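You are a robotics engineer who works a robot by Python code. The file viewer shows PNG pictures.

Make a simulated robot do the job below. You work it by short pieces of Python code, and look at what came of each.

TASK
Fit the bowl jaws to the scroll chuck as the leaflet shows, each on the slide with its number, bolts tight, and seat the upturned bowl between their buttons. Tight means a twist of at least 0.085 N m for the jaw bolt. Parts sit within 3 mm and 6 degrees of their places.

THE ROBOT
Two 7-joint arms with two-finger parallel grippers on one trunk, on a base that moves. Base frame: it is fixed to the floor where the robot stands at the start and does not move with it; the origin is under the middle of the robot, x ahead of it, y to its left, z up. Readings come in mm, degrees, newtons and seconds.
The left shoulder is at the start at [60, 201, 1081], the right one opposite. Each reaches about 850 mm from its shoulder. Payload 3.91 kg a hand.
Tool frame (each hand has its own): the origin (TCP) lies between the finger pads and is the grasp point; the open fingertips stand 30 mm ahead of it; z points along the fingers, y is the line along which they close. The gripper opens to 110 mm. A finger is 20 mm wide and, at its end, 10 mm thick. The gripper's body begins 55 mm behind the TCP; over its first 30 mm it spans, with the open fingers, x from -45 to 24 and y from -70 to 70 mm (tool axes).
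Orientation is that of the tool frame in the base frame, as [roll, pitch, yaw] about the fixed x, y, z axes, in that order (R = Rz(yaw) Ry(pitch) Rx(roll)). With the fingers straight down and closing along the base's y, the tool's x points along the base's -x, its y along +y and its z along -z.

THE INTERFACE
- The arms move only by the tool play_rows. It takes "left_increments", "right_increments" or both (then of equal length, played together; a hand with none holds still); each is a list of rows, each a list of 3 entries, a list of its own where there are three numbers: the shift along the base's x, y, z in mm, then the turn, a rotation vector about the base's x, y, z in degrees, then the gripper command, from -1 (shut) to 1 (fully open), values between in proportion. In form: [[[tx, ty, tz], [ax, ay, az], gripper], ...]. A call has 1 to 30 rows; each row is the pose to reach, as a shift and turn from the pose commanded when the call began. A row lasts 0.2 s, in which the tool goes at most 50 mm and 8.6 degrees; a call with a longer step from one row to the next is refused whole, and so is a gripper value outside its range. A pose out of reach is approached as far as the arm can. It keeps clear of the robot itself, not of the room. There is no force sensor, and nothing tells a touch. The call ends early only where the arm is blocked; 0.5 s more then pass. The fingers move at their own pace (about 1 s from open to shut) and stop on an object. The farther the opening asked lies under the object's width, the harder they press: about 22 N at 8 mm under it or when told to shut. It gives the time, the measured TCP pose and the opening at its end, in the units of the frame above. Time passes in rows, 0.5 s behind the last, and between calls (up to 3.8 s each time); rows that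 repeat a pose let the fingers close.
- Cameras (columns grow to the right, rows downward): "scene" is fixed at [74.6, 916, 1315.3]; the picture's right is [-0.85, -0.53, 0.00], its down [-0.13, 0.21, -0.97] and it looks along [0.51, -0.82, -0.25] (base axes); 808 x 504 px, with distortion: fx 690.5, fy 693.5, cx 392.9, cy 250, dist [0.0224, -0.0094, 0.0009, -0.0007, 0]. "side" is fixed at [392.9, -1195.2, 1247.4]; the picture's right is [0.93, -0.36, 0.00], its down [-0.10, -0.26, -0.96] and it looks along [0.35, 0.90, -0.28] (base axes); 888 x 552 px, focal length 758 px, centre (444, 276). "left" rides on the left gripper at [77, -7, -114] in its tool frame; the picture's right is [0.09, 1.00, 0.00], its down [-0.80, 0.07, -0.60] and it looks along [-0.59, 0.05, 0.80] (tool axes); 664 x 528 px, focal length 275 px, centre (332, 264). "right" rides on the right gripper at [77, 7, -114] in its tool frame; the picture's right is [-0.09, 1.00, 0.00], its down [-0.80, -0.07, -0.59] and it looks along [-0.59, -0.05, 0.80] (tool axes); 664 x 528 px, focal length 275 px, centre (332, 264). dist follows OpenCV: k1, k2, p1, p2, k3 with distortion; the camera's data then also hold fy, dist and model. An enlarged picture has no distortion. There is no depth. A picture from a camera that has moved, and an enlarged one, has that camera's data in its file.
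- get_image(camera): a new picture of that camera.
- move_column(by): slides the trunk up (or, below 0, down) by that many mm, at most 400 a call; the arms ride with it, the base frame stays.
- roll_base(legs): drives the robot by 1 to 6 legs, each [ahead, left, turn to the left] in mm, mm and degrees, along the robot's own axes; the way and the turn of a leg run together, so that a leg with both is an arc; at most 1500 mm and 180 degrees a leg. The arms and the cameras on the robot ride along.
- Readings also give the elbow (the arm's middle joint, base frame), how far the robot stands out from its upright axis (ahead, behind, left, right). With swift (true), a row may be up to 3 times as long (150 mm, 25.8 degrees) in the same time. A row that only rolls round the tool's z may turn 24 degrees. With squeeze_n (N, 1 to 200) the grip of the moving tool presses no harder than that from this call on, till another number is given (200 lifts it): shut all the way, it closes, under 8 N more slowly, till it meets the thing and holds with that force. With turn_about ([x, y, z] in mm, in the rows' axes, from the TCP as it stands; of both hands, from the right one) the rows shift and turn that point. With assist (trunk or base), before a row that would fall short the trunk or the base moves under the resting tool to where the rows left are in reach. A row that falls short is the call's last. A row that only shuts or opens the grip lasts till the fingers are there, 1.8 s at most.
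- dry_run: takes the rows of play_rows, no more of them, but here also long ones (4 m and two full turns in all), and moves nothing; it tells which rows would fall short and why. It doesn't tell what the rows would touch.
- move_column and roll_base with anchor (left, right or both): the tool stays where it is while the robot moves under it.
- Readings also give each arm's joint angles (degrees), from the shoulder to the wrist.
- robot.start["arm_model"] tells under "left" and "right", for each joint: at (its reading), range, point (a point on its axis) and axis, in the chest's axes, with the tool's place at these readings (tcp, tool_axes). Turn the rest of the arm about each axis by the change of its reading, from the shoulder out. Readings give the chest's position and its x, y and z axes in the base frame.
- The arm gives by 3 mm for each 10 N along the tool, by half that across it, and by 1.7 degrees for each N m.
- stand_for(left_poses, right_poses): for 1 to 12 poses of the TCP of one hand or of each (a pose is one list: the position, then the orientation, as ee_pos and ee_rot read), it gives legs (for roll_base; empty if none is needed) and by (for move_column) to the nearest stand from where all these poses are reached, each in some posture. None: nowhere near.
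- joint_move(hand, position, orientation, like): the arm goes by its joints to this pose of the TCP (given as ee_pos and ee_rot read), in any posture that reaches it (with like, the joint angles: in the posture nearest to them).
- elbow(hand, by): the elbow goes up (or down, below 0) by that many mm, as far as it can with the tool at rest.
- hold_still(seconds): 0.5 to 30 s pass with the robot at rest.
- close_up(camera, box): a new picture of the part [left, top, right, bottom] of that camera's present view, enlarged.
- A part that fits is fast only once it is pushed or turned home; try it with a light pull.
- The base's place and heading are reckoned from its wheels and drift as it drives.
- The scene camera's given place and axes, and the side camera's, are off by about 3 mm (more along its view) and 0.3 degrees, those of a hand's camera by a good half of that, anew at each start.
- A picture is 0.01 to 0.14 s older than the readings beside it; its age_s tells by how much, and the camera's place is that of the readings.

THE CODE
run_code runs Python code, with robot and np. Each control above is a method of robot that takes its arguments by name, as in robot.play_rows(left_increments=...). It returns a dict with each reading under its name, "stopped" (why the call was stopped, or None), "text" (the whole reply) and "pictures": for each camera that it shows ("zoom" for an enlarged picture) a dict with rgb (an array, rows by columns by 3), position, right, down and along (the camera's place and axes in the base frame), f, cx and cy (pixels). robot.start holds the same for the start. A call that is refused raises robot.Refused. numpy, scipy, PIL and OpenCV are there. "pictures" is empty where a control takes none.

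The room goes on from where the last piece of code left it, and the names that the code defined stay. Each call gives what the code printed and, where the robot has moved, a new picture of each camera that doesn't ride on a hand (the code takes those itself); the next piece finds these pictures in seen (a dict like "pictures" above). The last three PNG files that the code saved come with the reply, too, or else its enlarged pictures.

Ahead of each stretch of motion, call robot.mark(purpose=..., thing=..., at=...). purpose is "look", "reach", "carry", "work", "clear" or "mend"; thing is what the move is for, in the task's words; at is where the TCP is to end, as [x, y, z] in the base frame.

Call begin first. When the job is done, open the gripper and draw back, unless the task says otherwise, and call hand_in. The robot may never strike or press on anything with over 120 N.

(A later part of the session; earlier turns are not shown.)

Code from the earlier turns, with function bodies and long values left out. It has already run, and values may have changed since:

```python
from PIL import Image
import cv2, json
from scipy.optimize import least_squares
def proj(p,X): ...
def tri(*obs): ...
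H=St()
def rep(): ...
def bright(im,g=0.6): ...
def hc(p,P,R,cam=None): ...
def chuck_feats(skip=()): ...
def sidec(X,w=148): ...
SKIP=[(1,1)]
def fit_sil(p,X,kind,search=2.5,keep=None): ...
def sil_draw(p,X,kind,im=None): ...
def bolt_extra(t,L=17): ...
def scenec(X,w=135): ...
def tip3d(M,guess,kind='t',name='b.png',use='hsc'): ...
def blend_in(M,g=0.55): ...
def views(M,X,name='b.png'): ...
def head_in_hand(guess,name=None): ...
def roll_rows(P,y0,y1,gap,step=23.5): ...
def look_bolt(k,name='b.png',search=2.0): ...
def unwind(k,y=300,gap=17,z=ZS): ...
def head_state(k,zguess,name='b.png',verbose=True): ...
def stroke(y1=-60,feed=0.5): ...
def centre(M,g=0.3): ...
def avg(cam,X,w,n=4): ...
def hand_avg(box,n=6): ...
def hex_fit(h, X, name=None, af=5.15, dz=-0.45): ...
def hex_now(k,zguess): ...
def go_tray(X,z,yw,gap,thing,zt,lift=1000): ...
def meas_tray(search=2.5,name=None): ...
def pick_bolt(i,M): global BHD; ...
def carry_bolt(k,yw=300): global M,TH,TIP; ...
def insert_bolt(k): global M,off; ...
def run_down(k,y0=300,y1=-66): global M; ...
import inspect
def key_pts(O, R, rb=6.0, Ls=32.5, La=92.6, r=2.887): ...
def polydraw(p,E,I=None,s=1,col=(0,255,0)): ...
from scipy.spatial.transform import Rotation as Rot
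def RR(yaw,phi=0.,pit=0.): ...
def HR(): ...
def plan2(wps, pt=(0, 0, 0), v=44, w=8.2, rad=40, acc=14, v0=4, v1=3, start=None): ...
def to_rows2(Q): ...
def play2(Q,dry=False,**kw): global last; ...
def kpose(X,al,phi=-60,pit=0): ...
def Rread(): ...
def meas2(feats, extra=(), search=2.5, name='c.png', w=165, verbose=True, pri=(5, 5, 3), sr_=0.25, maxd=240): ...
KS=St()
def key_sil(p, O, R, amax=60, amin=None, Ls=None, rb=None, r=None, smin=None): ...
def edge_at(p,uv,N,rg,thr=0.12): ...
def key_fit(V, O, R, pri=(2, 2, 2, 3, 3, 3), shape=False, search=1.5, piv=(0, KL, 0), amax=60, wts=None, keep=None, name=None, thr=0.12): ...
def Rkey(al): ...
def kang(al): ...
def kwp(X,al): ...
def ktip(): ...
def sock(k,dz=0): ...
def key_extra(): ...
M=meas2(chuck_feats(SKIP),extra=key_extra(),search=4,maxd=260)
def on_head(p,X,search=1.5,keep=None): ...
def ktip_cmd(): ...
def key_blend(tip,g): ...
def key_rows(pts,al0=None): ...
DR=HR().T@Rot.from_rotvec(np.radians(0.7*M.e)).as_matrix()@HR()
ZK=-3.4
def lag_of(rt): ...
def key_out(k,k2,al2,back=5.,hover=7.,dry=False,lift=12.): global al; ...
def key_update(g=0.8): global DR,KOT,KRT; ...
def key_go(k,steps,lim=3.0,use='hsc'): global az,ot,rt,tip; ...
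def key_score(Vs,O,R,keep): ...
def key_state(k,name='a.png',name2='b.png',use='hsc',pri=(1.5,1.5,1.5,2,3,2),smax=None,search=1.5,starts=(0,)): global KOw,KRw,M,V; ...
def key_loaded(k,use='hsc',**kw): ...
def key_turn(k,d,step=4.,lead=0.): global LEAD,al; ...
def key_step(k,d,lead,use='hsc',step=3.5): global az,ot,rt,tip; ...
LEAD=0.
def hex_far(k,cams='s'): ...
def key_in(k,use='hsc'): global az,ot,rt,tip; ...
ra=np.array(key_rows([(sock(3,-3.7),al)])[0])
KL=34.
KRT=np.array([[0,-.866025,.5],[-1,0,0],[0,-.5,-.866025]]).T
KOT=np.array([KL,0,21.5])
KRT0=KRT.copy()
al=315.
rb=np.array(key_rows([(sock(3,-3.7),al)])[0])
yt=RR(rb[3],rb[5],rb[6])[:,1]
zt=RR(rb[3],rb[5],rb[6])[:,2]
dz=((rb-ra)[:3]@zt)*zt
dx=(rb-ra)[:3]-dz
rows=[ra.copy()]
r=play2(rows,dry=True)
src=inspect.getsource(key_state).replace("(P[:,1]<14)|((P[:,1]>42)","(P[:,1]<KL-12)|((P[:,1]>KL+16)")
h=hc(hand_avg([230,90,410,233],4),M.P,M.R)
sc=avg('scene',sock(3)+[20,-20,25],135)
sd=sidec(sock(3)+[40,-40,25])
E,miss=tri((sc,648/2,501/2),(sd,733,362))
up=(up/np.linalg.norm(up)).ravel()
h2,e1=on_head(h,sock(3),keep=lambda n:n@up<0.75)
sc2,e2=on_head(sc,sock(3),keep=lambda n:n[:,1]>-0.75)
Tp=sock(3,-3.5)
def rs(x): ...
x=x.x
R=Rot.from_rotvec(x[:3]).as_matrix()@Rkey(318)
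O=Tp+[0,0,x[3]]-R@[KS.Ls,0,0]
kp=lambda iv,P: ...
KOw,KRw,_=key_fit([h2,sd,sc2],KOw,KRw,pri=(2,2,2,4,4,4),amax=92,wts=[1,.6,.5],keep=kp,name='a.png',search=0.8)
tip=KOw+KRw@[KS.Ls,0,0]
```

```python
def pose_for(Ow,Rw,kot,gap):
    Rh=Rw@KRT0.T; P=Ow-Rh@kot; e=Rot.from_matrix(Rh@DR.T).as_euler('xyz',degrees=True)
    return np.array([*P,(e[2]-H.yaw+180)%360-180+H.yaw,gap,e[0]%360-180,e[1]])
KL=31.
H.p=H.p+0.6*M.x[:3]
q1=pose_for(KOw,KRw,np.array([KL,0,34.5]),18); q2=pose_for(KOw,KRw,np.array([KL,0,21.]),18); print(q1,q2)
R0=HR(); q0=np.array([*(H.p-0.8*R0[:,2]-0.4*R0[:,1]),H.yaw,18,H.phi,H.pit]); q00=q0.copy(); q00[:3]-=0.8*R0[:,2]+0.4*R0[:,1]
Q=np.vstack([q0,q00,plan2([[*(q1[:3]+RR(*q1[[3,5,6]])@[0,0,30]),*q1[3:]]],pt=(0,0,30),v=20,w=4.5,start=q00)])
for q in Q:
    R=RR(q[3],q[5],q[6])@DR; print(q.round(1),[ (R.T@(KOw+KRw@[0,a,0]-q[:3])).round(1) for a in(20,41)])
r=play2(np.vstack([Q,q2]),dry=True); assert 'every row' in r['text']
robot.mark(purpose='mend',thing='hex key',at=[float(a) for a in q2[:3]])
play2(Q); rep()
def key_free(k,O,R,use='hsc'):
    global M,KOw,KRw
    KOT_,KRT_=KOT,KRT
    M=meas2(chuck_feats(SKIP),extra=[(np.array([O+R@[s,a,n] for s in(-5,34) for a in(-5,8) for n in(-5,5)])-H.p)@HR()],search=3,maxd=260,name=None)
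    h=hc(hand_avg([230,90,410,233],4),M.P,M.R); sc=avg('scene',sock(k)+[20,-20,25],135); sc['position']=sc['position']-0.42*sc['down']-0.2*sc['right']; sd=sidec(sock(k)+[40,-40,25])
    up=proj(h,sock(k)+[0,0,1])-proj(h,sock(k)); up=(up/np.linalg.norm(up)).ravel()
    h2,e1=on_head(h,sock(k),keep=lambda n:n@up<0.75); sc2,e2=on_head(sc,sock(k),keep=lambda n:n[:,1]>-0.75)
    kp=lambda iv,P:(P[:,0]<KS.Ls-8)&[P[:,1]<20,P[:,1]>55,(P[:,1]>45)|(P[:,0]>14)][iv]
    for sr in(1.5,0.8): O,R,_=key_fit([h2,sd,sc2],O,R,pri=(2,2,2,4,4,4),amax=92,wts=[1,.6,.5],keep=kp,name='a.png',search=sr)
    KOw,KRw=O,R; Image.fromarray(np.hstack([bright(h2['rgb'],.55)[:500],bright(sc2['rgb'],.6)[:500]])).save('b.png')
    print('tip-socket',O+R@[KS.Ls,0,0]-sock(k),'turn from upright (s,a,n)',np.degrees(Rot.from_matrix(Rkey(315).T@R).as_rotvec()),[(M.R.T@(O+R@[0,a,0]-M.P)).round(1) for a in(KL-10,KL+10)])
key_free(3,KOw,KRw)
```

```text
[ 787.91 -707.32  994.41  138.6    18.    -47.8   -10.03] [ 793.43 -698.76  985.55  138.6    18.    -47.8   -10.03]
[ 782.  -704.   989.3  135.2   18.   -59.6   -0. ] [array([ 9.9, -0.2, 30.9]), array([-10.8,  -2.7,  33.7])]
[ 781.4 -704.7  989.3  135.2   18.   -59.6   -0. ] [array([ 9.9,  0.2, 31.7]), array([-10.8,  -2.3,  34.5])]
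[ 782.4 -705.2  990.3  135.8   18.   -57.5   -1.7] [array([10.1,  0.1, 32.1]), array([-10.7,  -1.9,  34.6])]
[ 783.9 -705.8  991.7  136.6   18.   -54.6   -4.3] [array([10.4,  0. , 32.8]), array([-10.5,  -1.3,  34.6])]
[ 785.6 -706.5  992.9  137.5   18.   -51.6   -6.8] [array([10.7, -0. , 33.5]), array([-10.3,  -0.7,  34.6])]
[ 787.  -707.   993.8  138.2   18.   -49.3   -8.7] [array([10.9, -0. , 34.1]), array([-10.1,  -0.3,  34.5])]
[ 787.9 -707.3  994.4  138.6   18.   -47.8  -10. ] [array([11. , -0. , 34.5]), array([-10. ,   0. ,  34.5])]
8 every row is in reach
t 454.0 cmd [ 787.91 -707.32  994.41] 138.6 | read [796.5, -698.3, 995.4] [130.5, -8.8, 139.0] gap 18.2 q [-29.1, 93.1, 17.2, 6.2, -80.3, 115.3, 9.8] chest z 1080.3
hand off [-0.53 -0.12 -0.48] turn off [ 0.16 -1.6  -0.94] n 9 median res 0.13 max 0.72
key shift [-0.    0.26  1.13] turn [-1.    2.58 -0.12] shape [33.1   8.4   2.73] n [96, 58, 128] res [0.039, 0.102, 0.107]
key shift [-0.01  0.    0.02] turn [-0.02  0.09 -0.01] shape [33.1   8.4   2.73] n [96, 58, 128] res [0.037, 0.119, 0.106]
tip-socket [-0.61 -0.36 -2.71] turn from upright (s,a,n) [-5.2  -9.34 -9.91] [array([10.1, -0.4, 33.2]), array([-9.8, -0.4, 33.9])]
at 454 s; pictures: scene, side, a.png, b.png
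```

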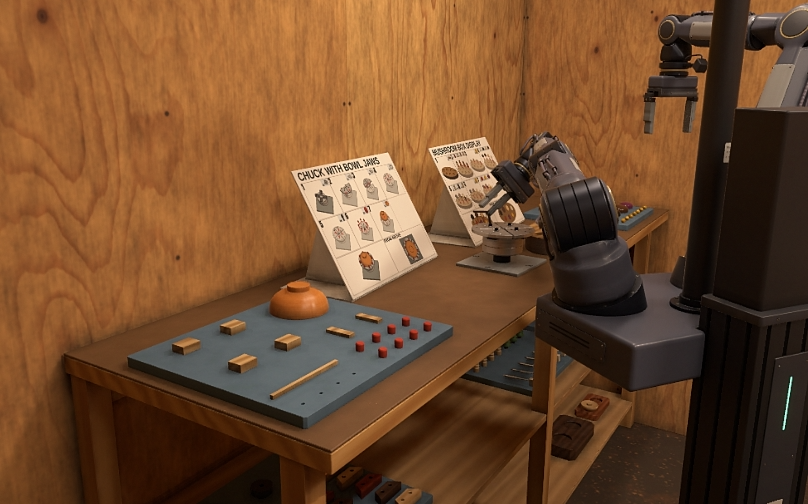

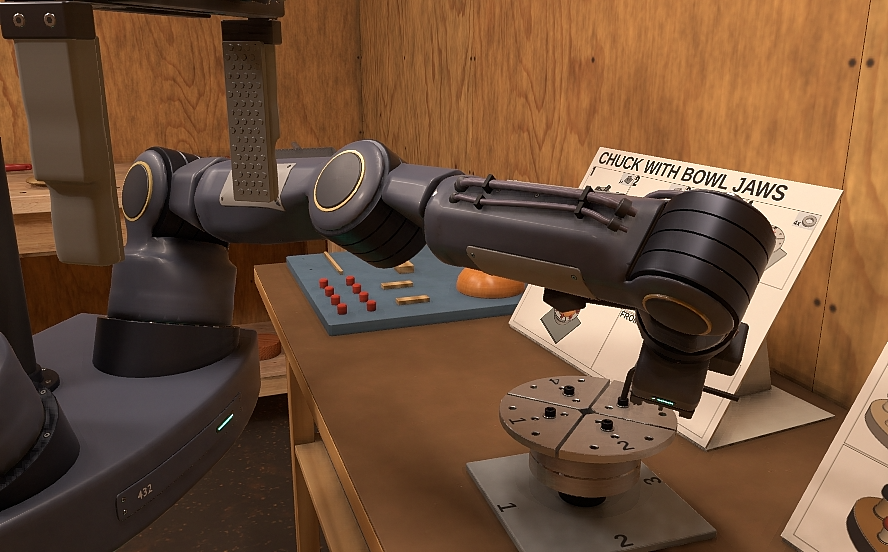

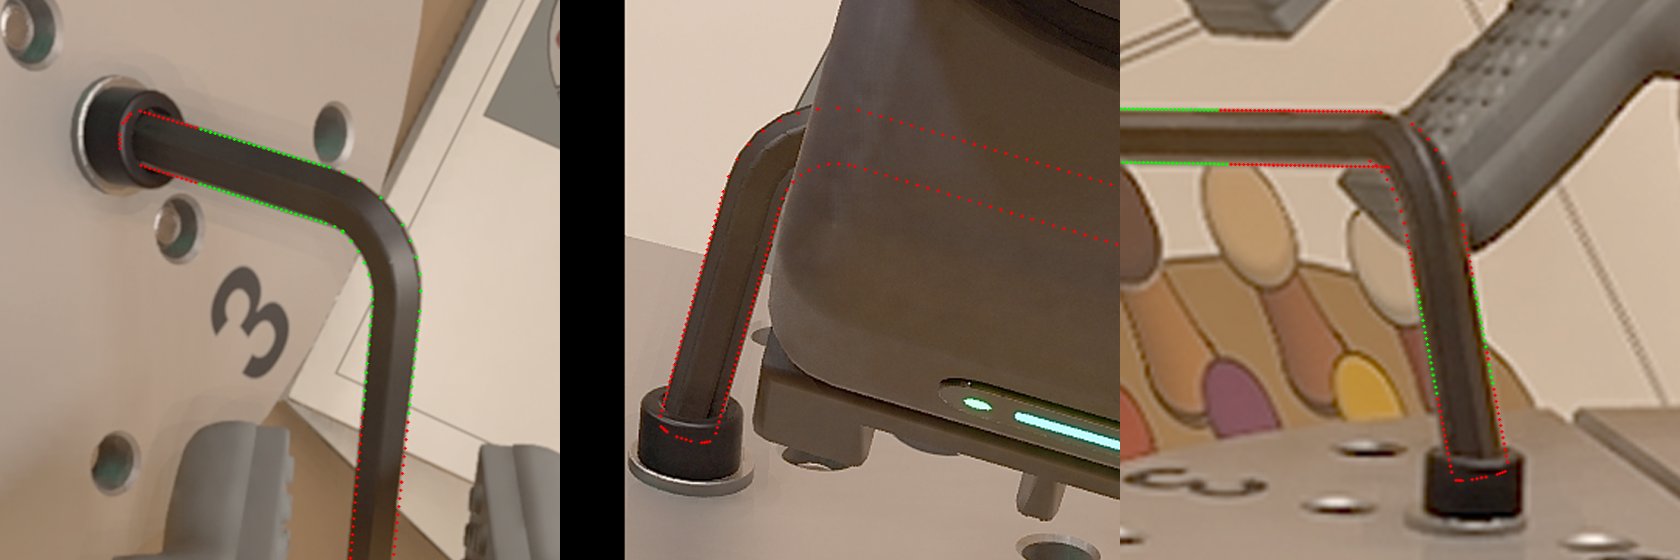

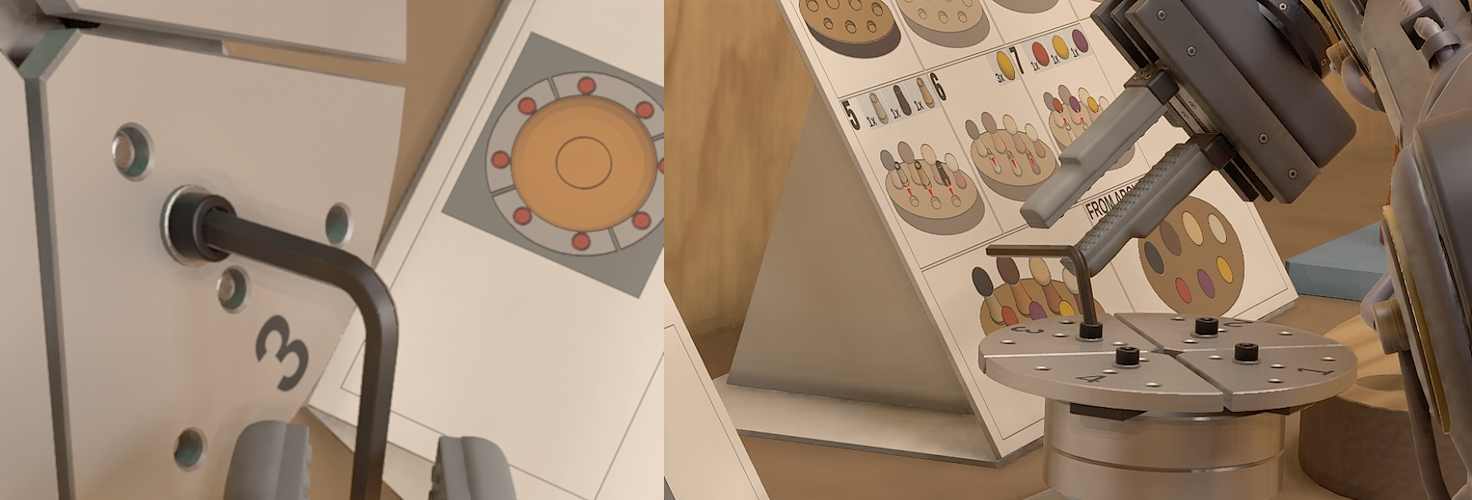

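```python
Tp=KOw+KRw@[KS.Ls,0,0]
dR=Rot.from_matrix(Rkey(315)@KRw.T).as_rotvec(); Rw=Rot.from_rotvec(dR*0.1).as_matrix()@KRw
Ow=KOw+KRw@[0,KL,0]-Rw@[0,KL,0]
H.p=H.p+0.3*M.x[:3]
q2=pose_for(Ow,Rw,np.array([KL,0,21.5]),18); print(q2)
Q=plan2([[*(q2[:3]+RR(*q2[[3,5,6]])@[0,0,30]),*q2[3:]]],pt=(0,0,30),v=6,w=3,acc=4,v0=2,v1=1.5)
r=play2(Q,dry=True); assert 'every row' in r['text']
play2(Q); rep()
M=meas2(chuck_feats(SKIP),extra=[(np.array([KOw+KRw@[s,a,n] for s in(-5,34) for a in(-5,8) for n in(-5,5)])-H.p)@HR()],search=3,maxd=260,name=None)
g=[(M.R.T@(KOw+KRw@[0,a,0]-M.P)).round(1) for a in(KL-10,KL+10)]; print(g, np.degrees(Rot.from_matrix(M.R.T@KRw@KRT0.T).as_rotvec()))
assert max(g[0][2],g[1][2])<25 and abs(g[0][1]+g[1][1])/2<1.5
q=np.array([*H.p,H.yaw,0,H.phi,H.pit]); q[:3]+=HR()[:,1]*0.5*(g[0][1]+g[1][1])/2
play2([q],squeeze_n=200); rep()
KOT=M.R.T@(KOw-M.P); KOT[1]=0; KRT=KRT0.copy()
key_free(3,KOw,KRw)
```

```text
[ 792.06 -700.58  985.02  139.23   18.    -51.5    -9.27]
4 every row is in reach
t 455.4 cmd [ 792.06 -700.58  985.02] 139.23 | read [800.5, -691.1, 985.2] [126.8, -8.1, 139.5] gap 18.2 q [-27.6, 90.9, 16.3, 14.5, -80.8, 114.2, 15.2] chest z 1080.3
hand off [-0.71  0.32 -0.46] turn off [ 0.17 -1.62 -1.02] n 9 median res 0.12 max 0.74
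[array([ 9.8,  0.4, 21. ]), array([-10.2,   0.1,  21.7])] [1.85 2.09 1.04]
t 456.4 cmd [ 792.12 -700.53  985.12] 139.23 | read [800.3, -689.8, 986.0] [126.7, -8.2, 139.5] gap 4.4 q [-27.6, 91.1, 16.2, 14.1, -80.9, 114.3, 14.8] chest z 1080.3
hand off [-0.8   0.59  0.29] turn off [ 0.26 -1.71 -1.04] n 10 median res 0.15 max 0.78
key shift [-0.42 -0.44 -0.24] turn [-0.95  0.29  0.71] shape [33.1   8.4   2.73] n [96, 59, 93] res [0.044, 0.152, 0.116]
key shift [-0.   -0.    0.01] turn [0.01 0.04 0.  ] shape [33.1   8.4   2.73] n [96, 59, 95] res [0.044, 0.153, 0.113]
tip-socket [-0.6  -0.34 -2.61] turn from upright (s,a,n) [-6.16 -8.89 -9.29] [array([ 9.8,  0. , 21.2]), array([-10.1,   0. ,  22.1])]
at 456 s; pictures: scene, side, a.png, b.png
```

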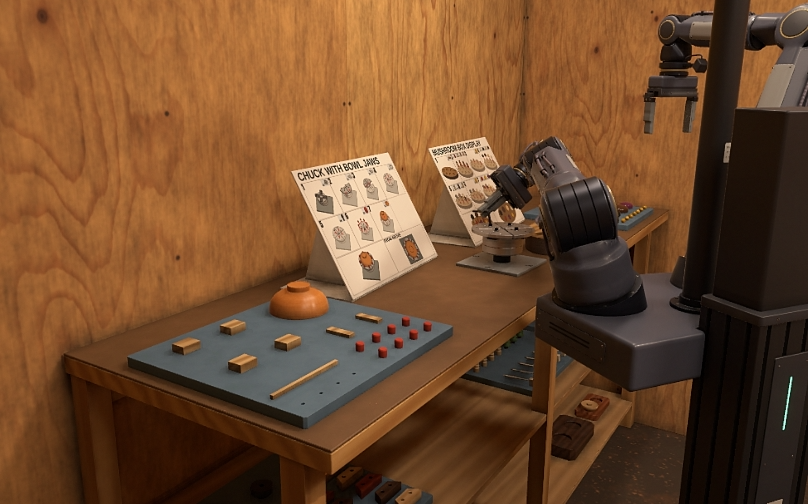

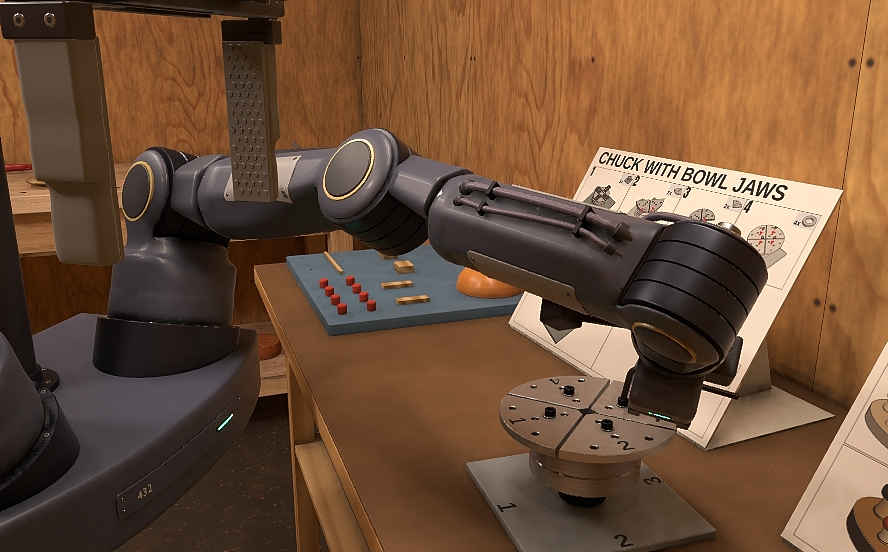

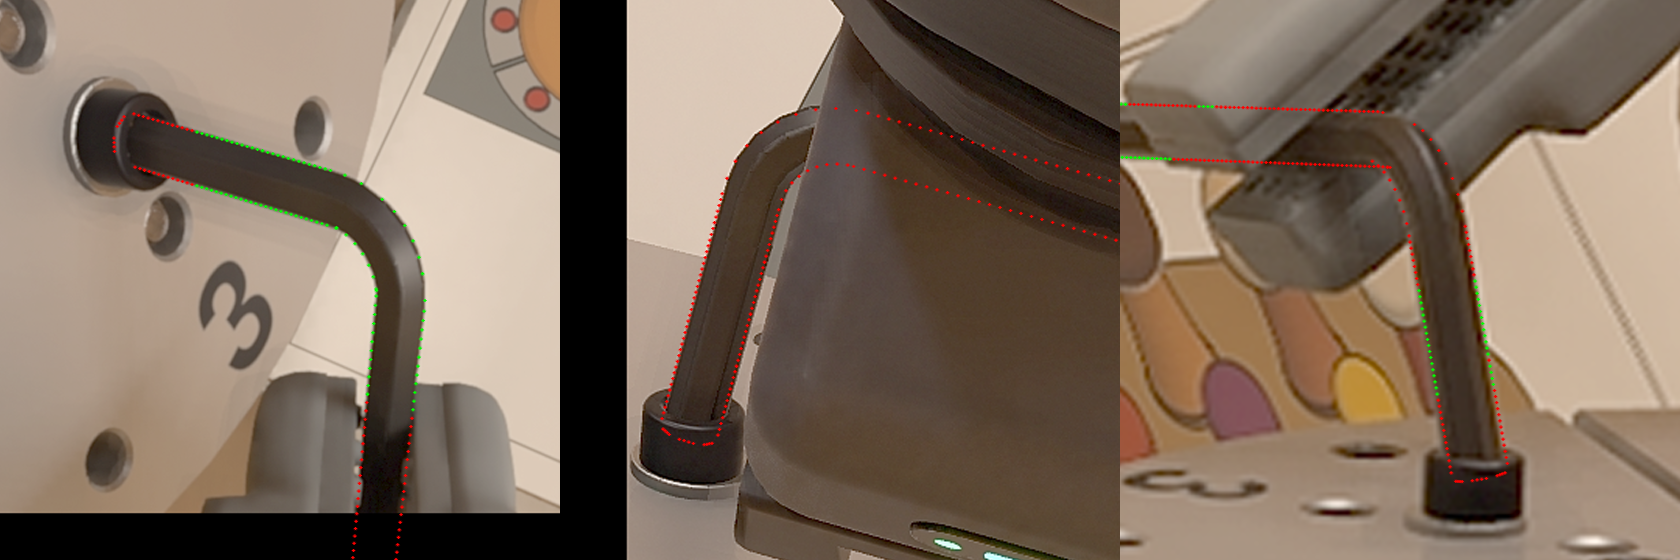

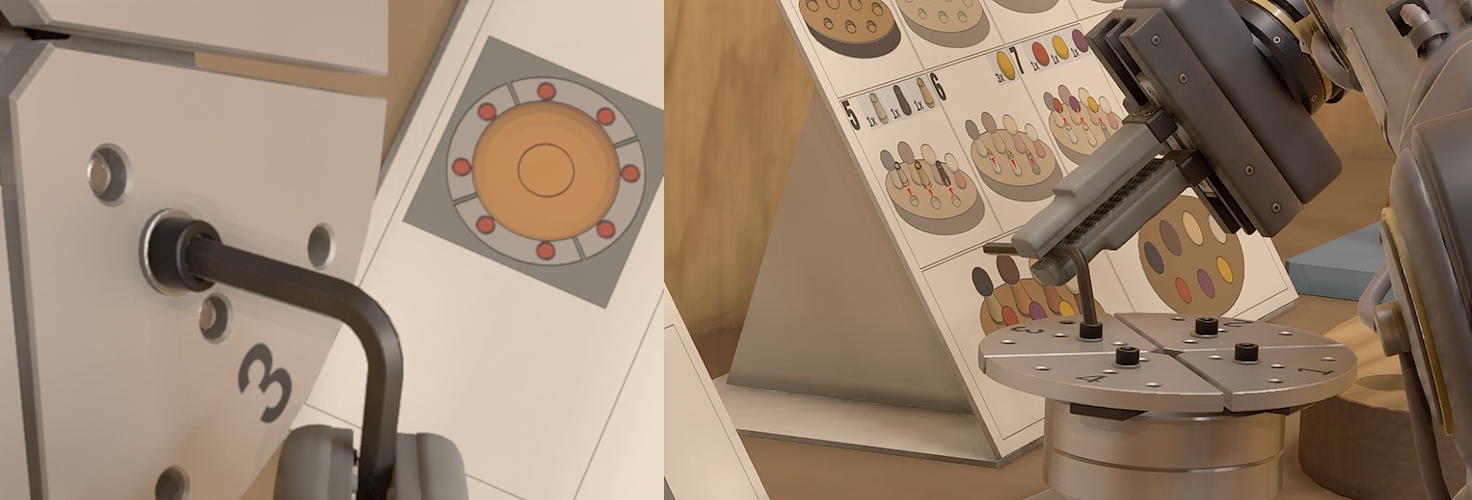

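```python
KOT=M.R.T@(KOw-M.P); KRT=M.R.T@KRw; KRT0=KRT.copy(); print(KOT,KRT)
H.p=H.p+0.3*M.x[:3]
print('commanded tip - socket',ktip_cmd()-sock(3))
al=312.
t0=ktip_cmd(); a0=np.array([H.yaw,H.phi,H.pit]); a1=np.array(kang(al)); rows=[]
for f,g in((0.2,0.5),(0.45,0.85),(0.7,1),(0.9,1),(1,1)):
    a=a0+(a1-a0)*f; X=t0+(sock(3,-2.6-0.9*f*f)-t0)*g; rows.append([*(X-RR(*a)@ktip()),a[0],0,a[1],a[2]])
r=play2(rows,dry=True); assert 'every row' in r['text']
play2(rows); rep(); KB=[235,102,365,205]
tip,az,ot,rt=key_state(3,smax=KS.Ls-8,pri=(0.6,0.8,1,2,2,2),use='hc',starts=(-2,0,2))
```

```text
[30.82  0.02 20.29] [[ 0.02 -1.   -0.04]
 [-0.88 -0.   -0.48]
 [ 0.47  0.04 -0.88]]
commanded tip - socket [-1.48 -1.04 -2.28]
5 every row is in reach
t 457.7 cmd [ 777.04 -701.28  987.89] 129.94 | read [784.1, -692.2, 989.8] [116.9, 2.2, 130.0] gap 4.4 q [-29.1, 80.3, 11.1, 44.9, -83.3, 104.4, 35.2] chest z 1085.1
hand off [-0.7   0.42  0.09] turn off [ 0.4  -2.05 -1.02] n 10 median res 0.15 max 0.73
scores [111. 135. 133.] tip - socket [-0.6  -0.11 -3.1 ] lean [-0.69 -0.63] azimuth 310.89 | grip point [-0.16 -0.4  21.26] turned in grip [2.35 0.25 0.9 ]
at 458 s; pictures: scene, side, a.png, b.png
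```

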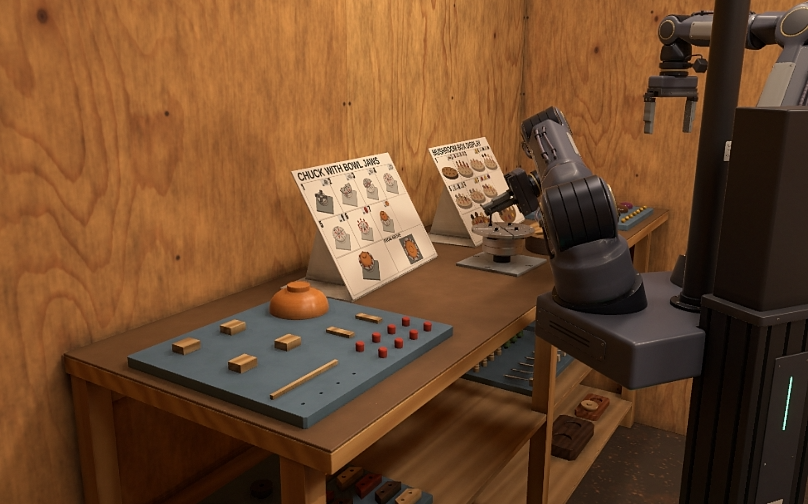

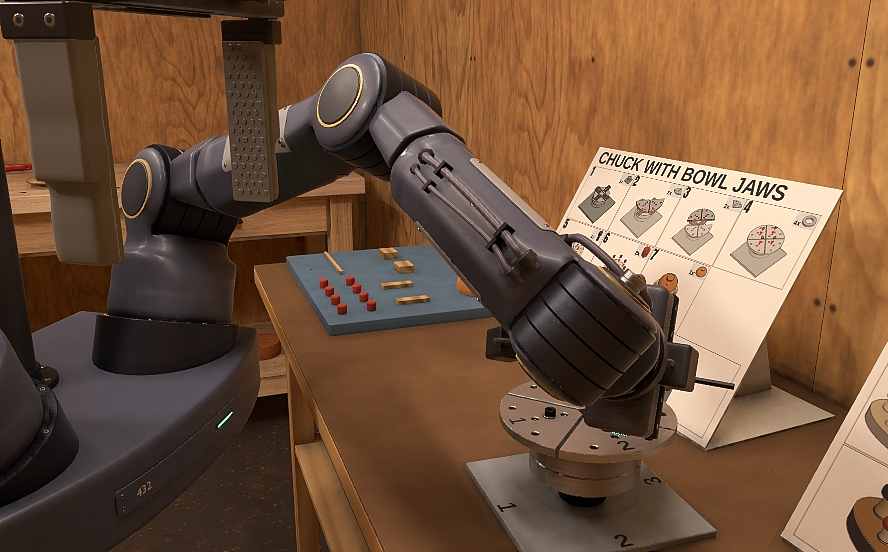

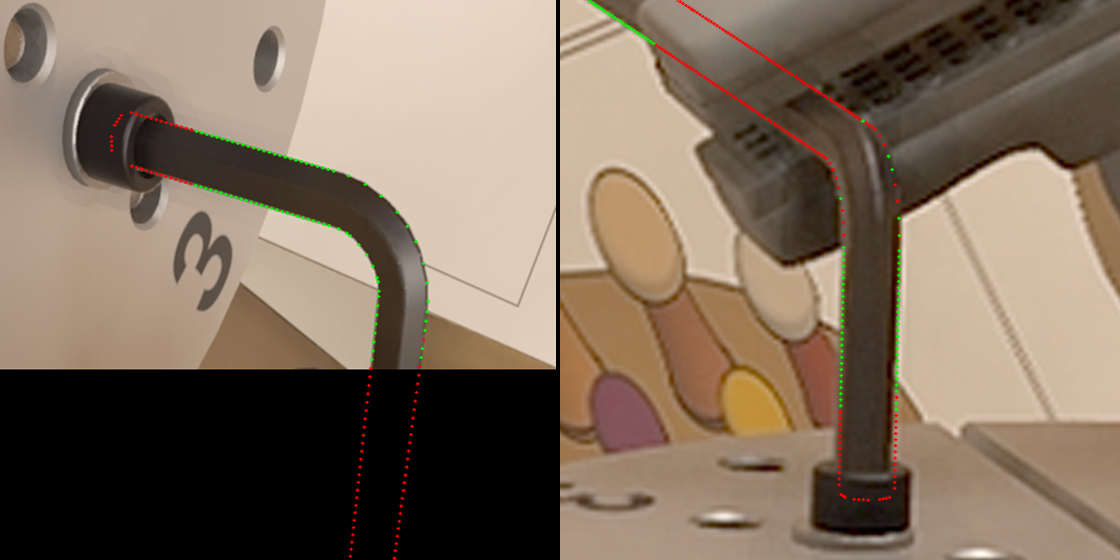

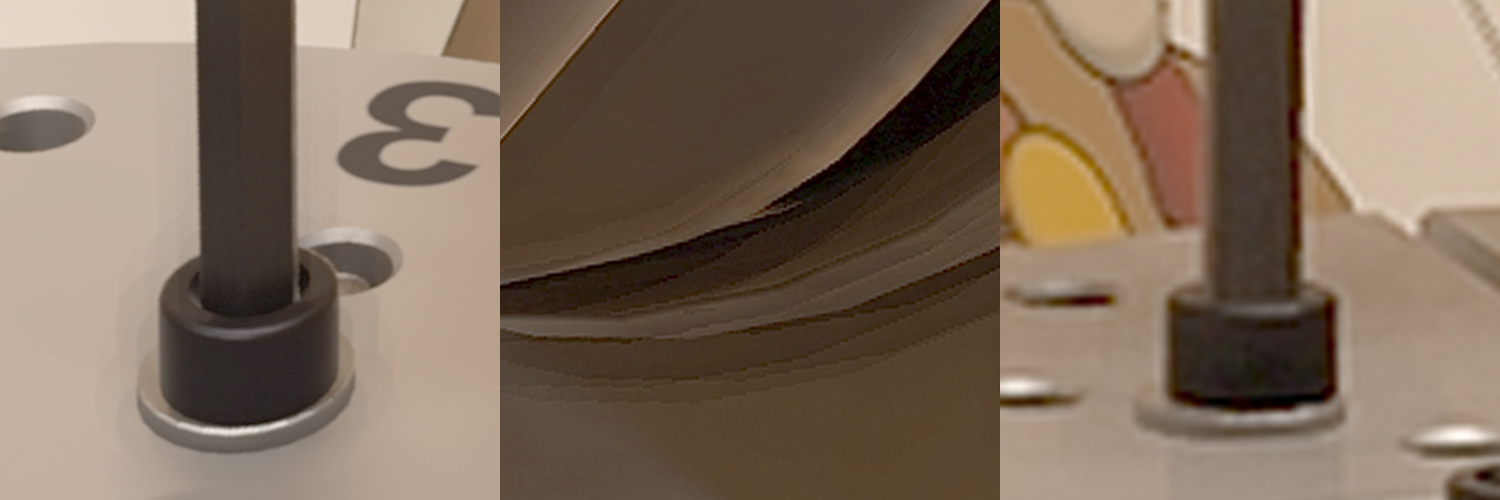

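```python
tip,az,ot,rt=key_loaded(3,use='hc',name=None,name2=None)
e=Rot.from_matrix(M.R@DR.T).as_euler('xyz',degrees=True); H.yaw=(e[2]-H.yaw+180)%360-180+H.yaw; H.phi=e[0]%360-180; H.pit=e[1]
KOT,KRT=ot.copy(),rt.copy(); KRT0=KRT.copy(); print(KOT,KRT,H.yaw,H.phi,H.pit)
print('commanded tip - socket',ktip_cmd()-sock(3),'measured',tip-sock(3))
key_blend(tip,0.8); al=float(az); print('next pose',kang(al))
def low_corner(q): return min((q[:3]+RR(q[3],q[5],q[6])@DR@v)[2] for v in([24,-70,-55],[-45,-70,-55]))
print('lowest body corner',low_corner(np.array(key_rows([(sock(3,ZK),al)])[0])))
def key_turn(k,d,step=5.,lead=0.):
    global al,LEAD
    n=int(np.ceil(abs(d)/step)); u=np.linspace(0,1,n+1)[1:]; u=0.65*u+0.35*(0.5-0.5*np.cos(np.pi*u)); A=al-d*u; Ld=np.interp(al-A,[0,min(d*.6,22)],[LEAD,lead])
    rows=key_rows([(sock(k,ZK)+l*Rkey(a)[:,2],a) for a,l in zip(A,Ld)])
    r=robot.dry_run(left_increments=to_rows2(rows)); assert 'every row' in r['text'],r['text']
    play2(rows); al=A[-1]; LEAD=lead
LEAD=0.
robot.mark(purpose='work',thing='jaw bolt',at=[float(a) for a in key_rows([(sock(3,-3),231)])[0][:3]])
key_step(3,48,0.6,step=5.5)
```

```text
hand off [-0.7   0.42  0.1 ] turn off [ 0.41 -2.05 -1.02] n 10 median res 0.15 max 0.73
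scores [125. 124.  87.  86.] tip - socket [ 0.1   0.04 -3.25] lean [ 1.14 -0.29] azimuth 312.35 | grip point [ 0.06  0.16 21.51] turned in grip [ 0.68  1.08 -0.54]
[30.99 -0.1  19.54] [[ 0.02 -1.   -0.06]
 [-0.89  0.01 -0.46]
 [ 0.46  0.06 -0.88]] 129.06894208601065 -62.61842042959918 2.2024060189033725
commanded tip - socket [ 0.8  -0.38 -3.34] measured [ 0.1   0.04 -3.25]
next pose (np.float64(129.08456315044089), np.float64(-61.915771516896996), np.float64(1.2542256658188946))
lowest body corner 950.5441208047024
t 459.8 cmd [ 748.69 -693.93  987.54] 81.08 | read [758.4, -685.5, 988.9] [117.6, 1.7, 82.0] gap 4.4 q [-25.6, 56.7, 12.0, 95.4, -107.5, 71.2, 41.4] chest z 1080.2
hand off [0.37 0.23 0.09] turn off [-0.57 -0.72  0.15] n 9 median res 0.11 max 0.68
scores [221. 222. 223. 222.] tip - socket [ 0.11  0.07 -3.23] lean [1.29 0.16] azimuth 264.67 | grip point [-0.33 -0.15 21.39] turned in grip [-0.89  0.33  0.72]
>>> al 264.3506247516142 lag 0.31 in grip [-0.89  0.33  0.72] hand held back (n) 0.35 lean (n) -1.27
at 460 s; pictures: scene, side, a.png, b.png
```

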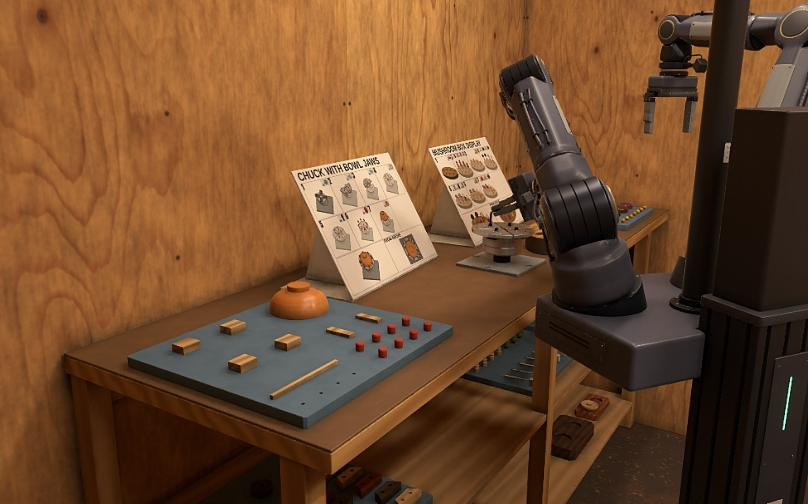

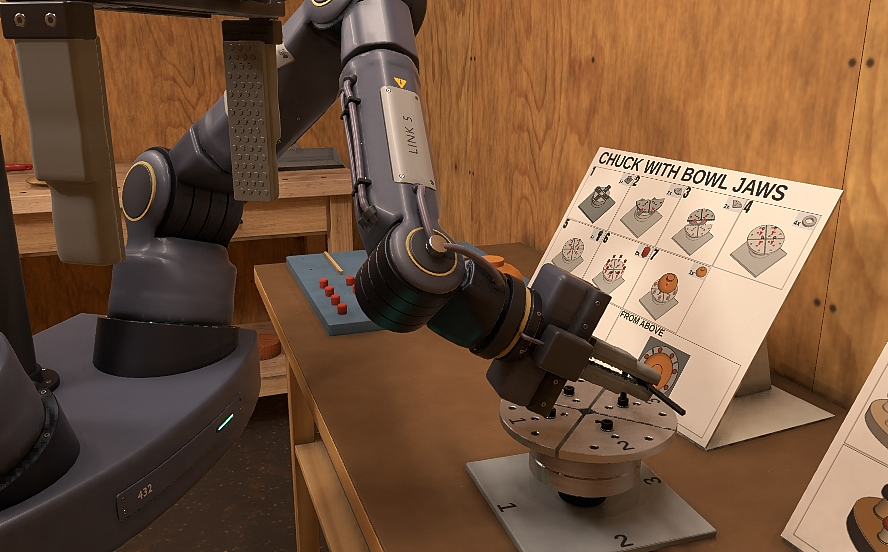

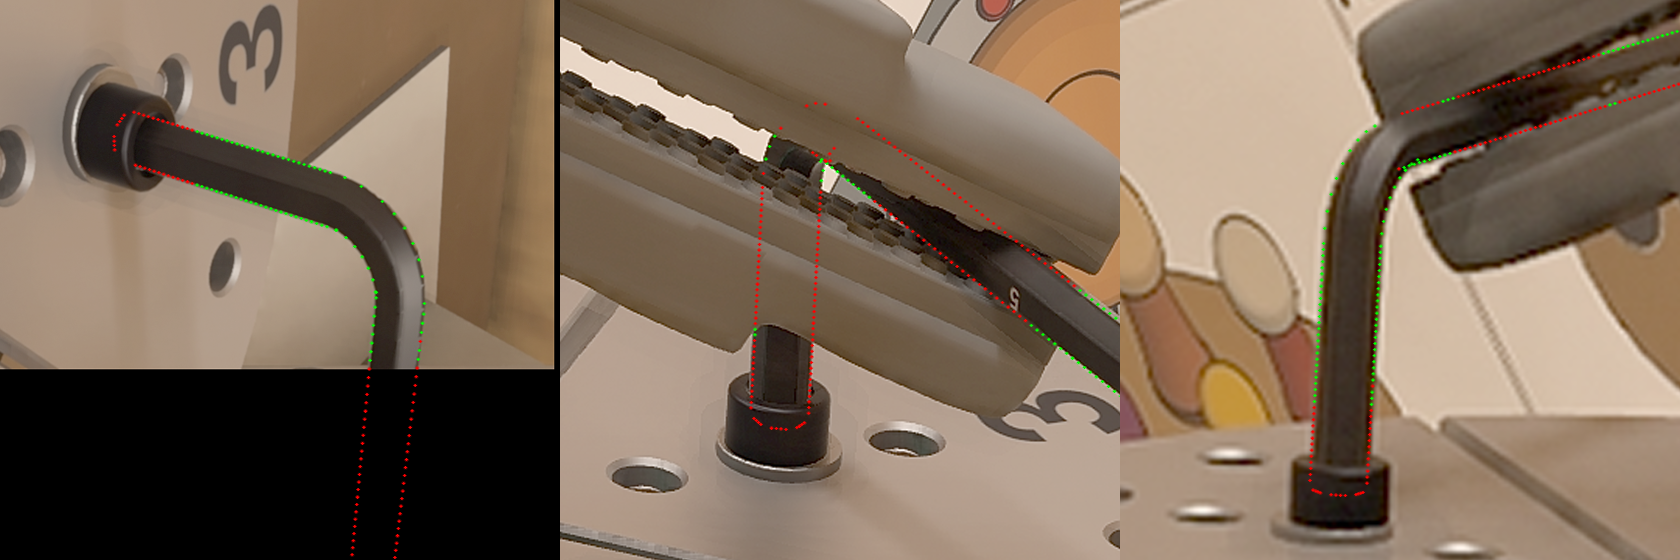

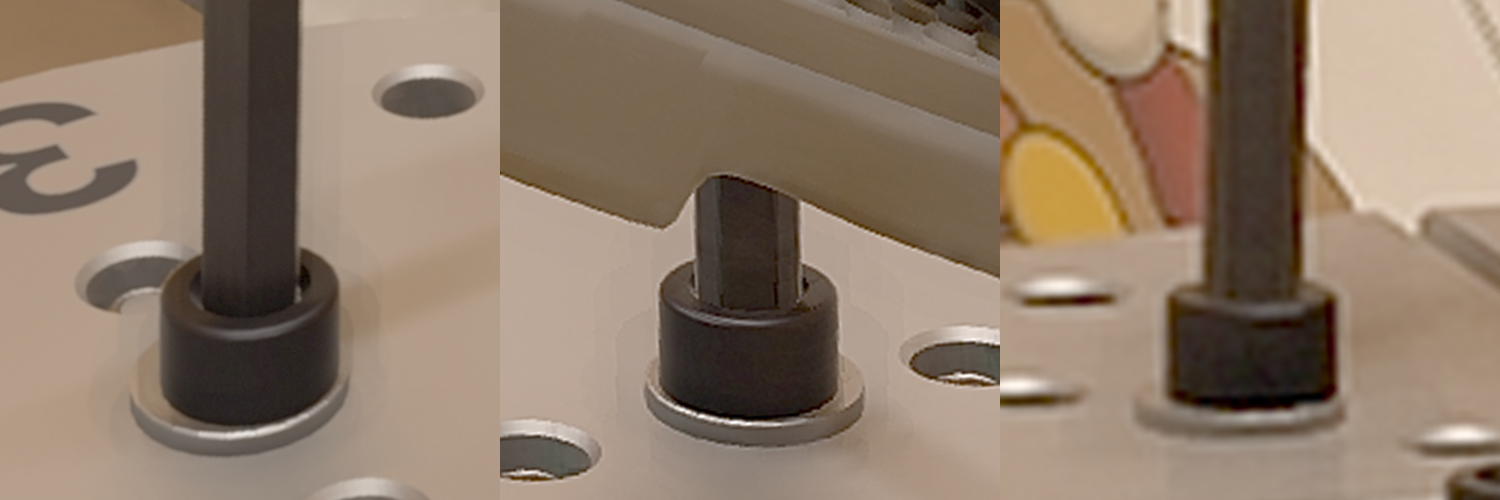

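```python
key_step(3,38,1.3,step=5.0)
```

```text
t 461.8 cmd [ 735.96 -673.74  987.54] 43.08 | read [745.3, -665.0, 989.6] [117.5, 1.8, 44.0] gap 4.4 q [-10.5, 43.4, 13.0, 115.8, -150.1, 43.7, 48.0] chest z 1080.3
hand off [ 0.2  -0.95 -0.49] turn off [-0.68 -0.37  0.25] n 9 median res 0.22 max 0.6
scores [189. 149. 148. 128.] tip - socket [ 0.16  0.   -3.31] lean [ 2.61 -1.44] azimuth 227.38 | grip point [ 0.15 -0.05 20.99] turned in grip [-2.53  0.96  0.71]
>>> al 226.3506247516142 lag 1.03 in grip [-2.53  0.96  0.71] hand held back (n) 0.8 lean (n) -2.88
at 462 s; pictures: scene, side, a.png, b.png
```

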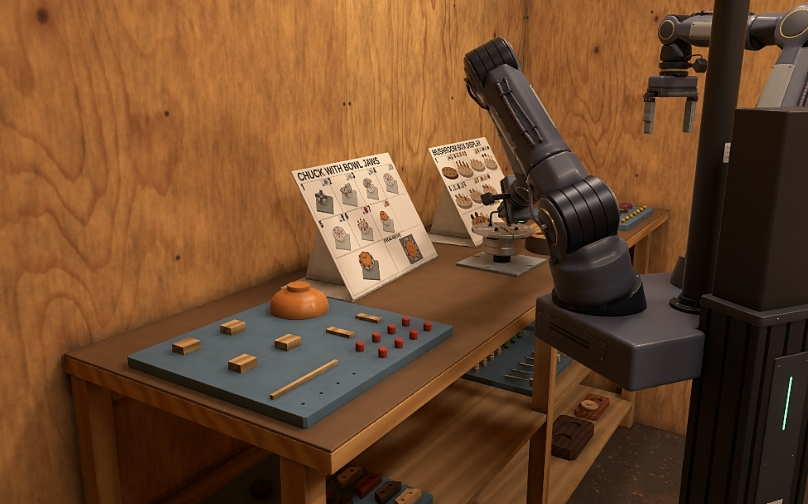

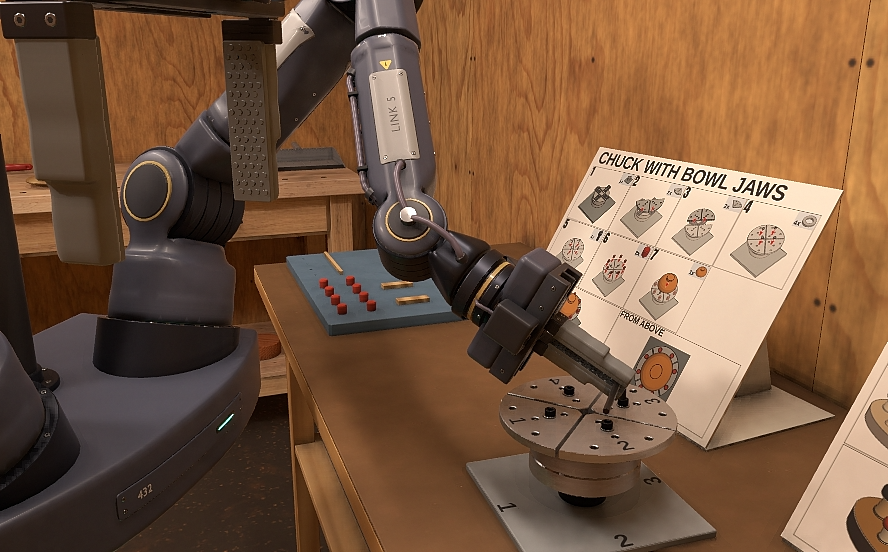

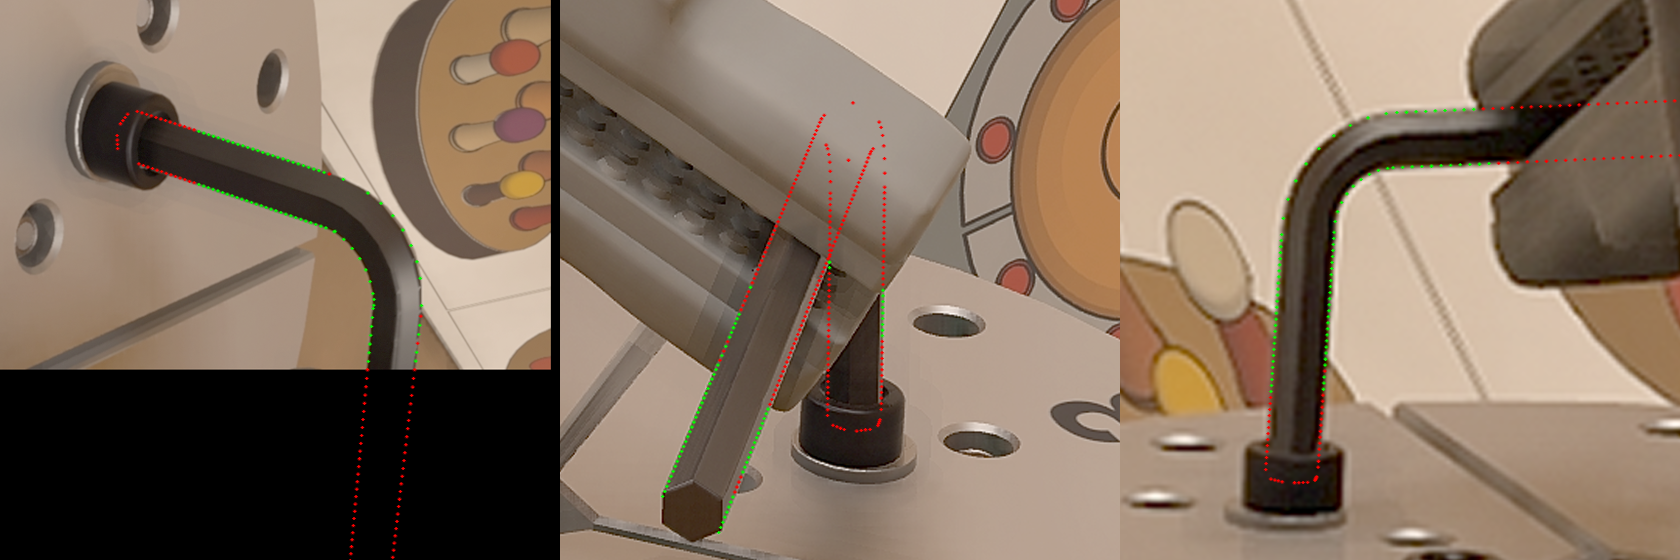

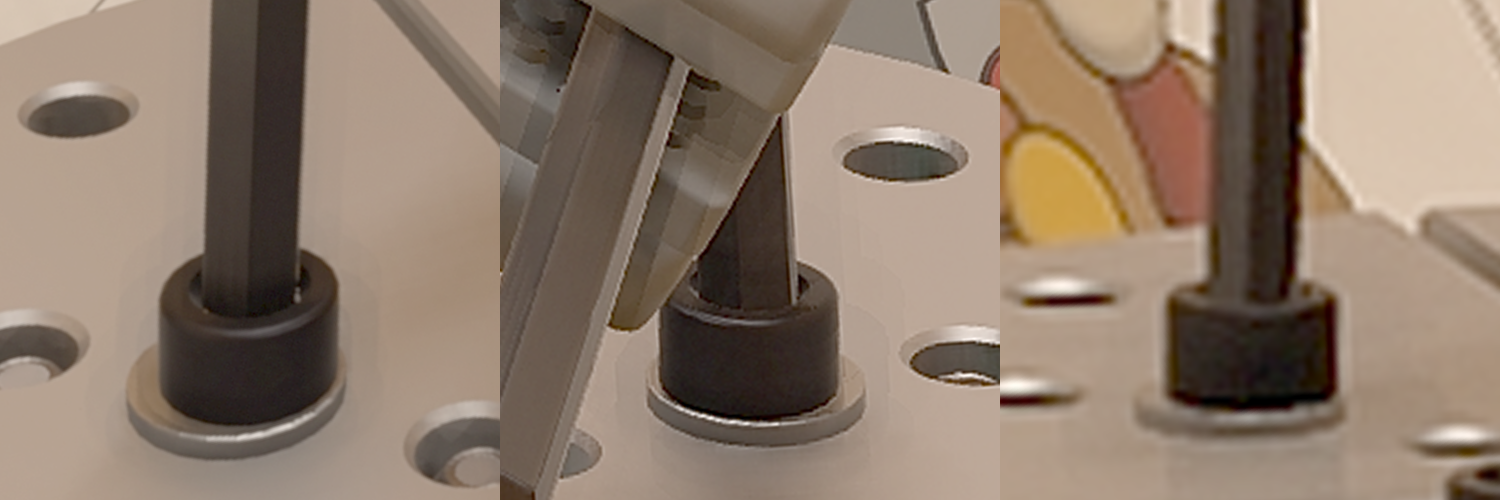

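```python
def key_next(k,k2,al2):
    global al,LEAD,tip,az,ot,rt
    robot.mark(purpose='work',thing='jaw bolt',at=[float(a) for a in key_rows([(sock(k2,-3),al2)])[0][:3]])
    r0=key_rows([(sock(k,ZK)+0.6*LEAD*Rkey(al)[:,2],al+2.2),(sock(k,ZK)+0.4*LEAD*Rkey(al)[:,2],al+4.5)]); a=al+4.5; LEAD=0.
    W=[kwp(sock(k,5)+0.4*Rkey(al)[:,2],a),kwp(sock(k,13),a+8),kwp(sock(k2,13),al2-6),kwp(sock(k2,7.5),al2)]
    Q=np.vstack([r0,plan2(W,pt=ktip(),rad=[2,4,3],v=22,w=7.5,acc=7,v0=2.5,v1=2,start=r0[-1])])
    r=play2(np.vstack([Q,key_rows([(sock(k2,ZK),a) for a in np.arange(al2,al2-85,-12)])]),dry=True); assert 'every row' in r['text']
    play2(Q); al=al2; rep()
    tip,az,ot,rt=key_state(k2,pri=(1.5,1.5,1.5,3,3,3),search=2,starts=(0,1.5,3),use='hc')
key_next(3,2,312.5)
Image.fromarray(hex_far(3,'h')).save('c.png')
```

```text
25 every row is in reach
t 465.4 cmd [ 738.76 -734.51  998.44] 129.23 | read [749.0, -725.8, 999.1] [117.7, 1.2, 130.2] gap 4.4 q [-35.5, 85.1, 7.8, 33.9, -78.3, 107.9, 29.8] chest z 1081.0
hand off [-0.08  0.57 -0.73] turn off [ 0.31 -0.56  0.05] n 12 median res 0.17 max 0.51
scores [207. 207. 209.] tip - socket [0.09 1.49 7.2 ] lean [1.55 3.23] azimuth 313.15 | grip point [-0.24 -0.58 20.95] turned in grip [-3.06  1.01  1.29]
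bolt 3 h hex corner 9.0 0.37
at 465 s; pictures: scene, side, a.png, b.png, c.png
```

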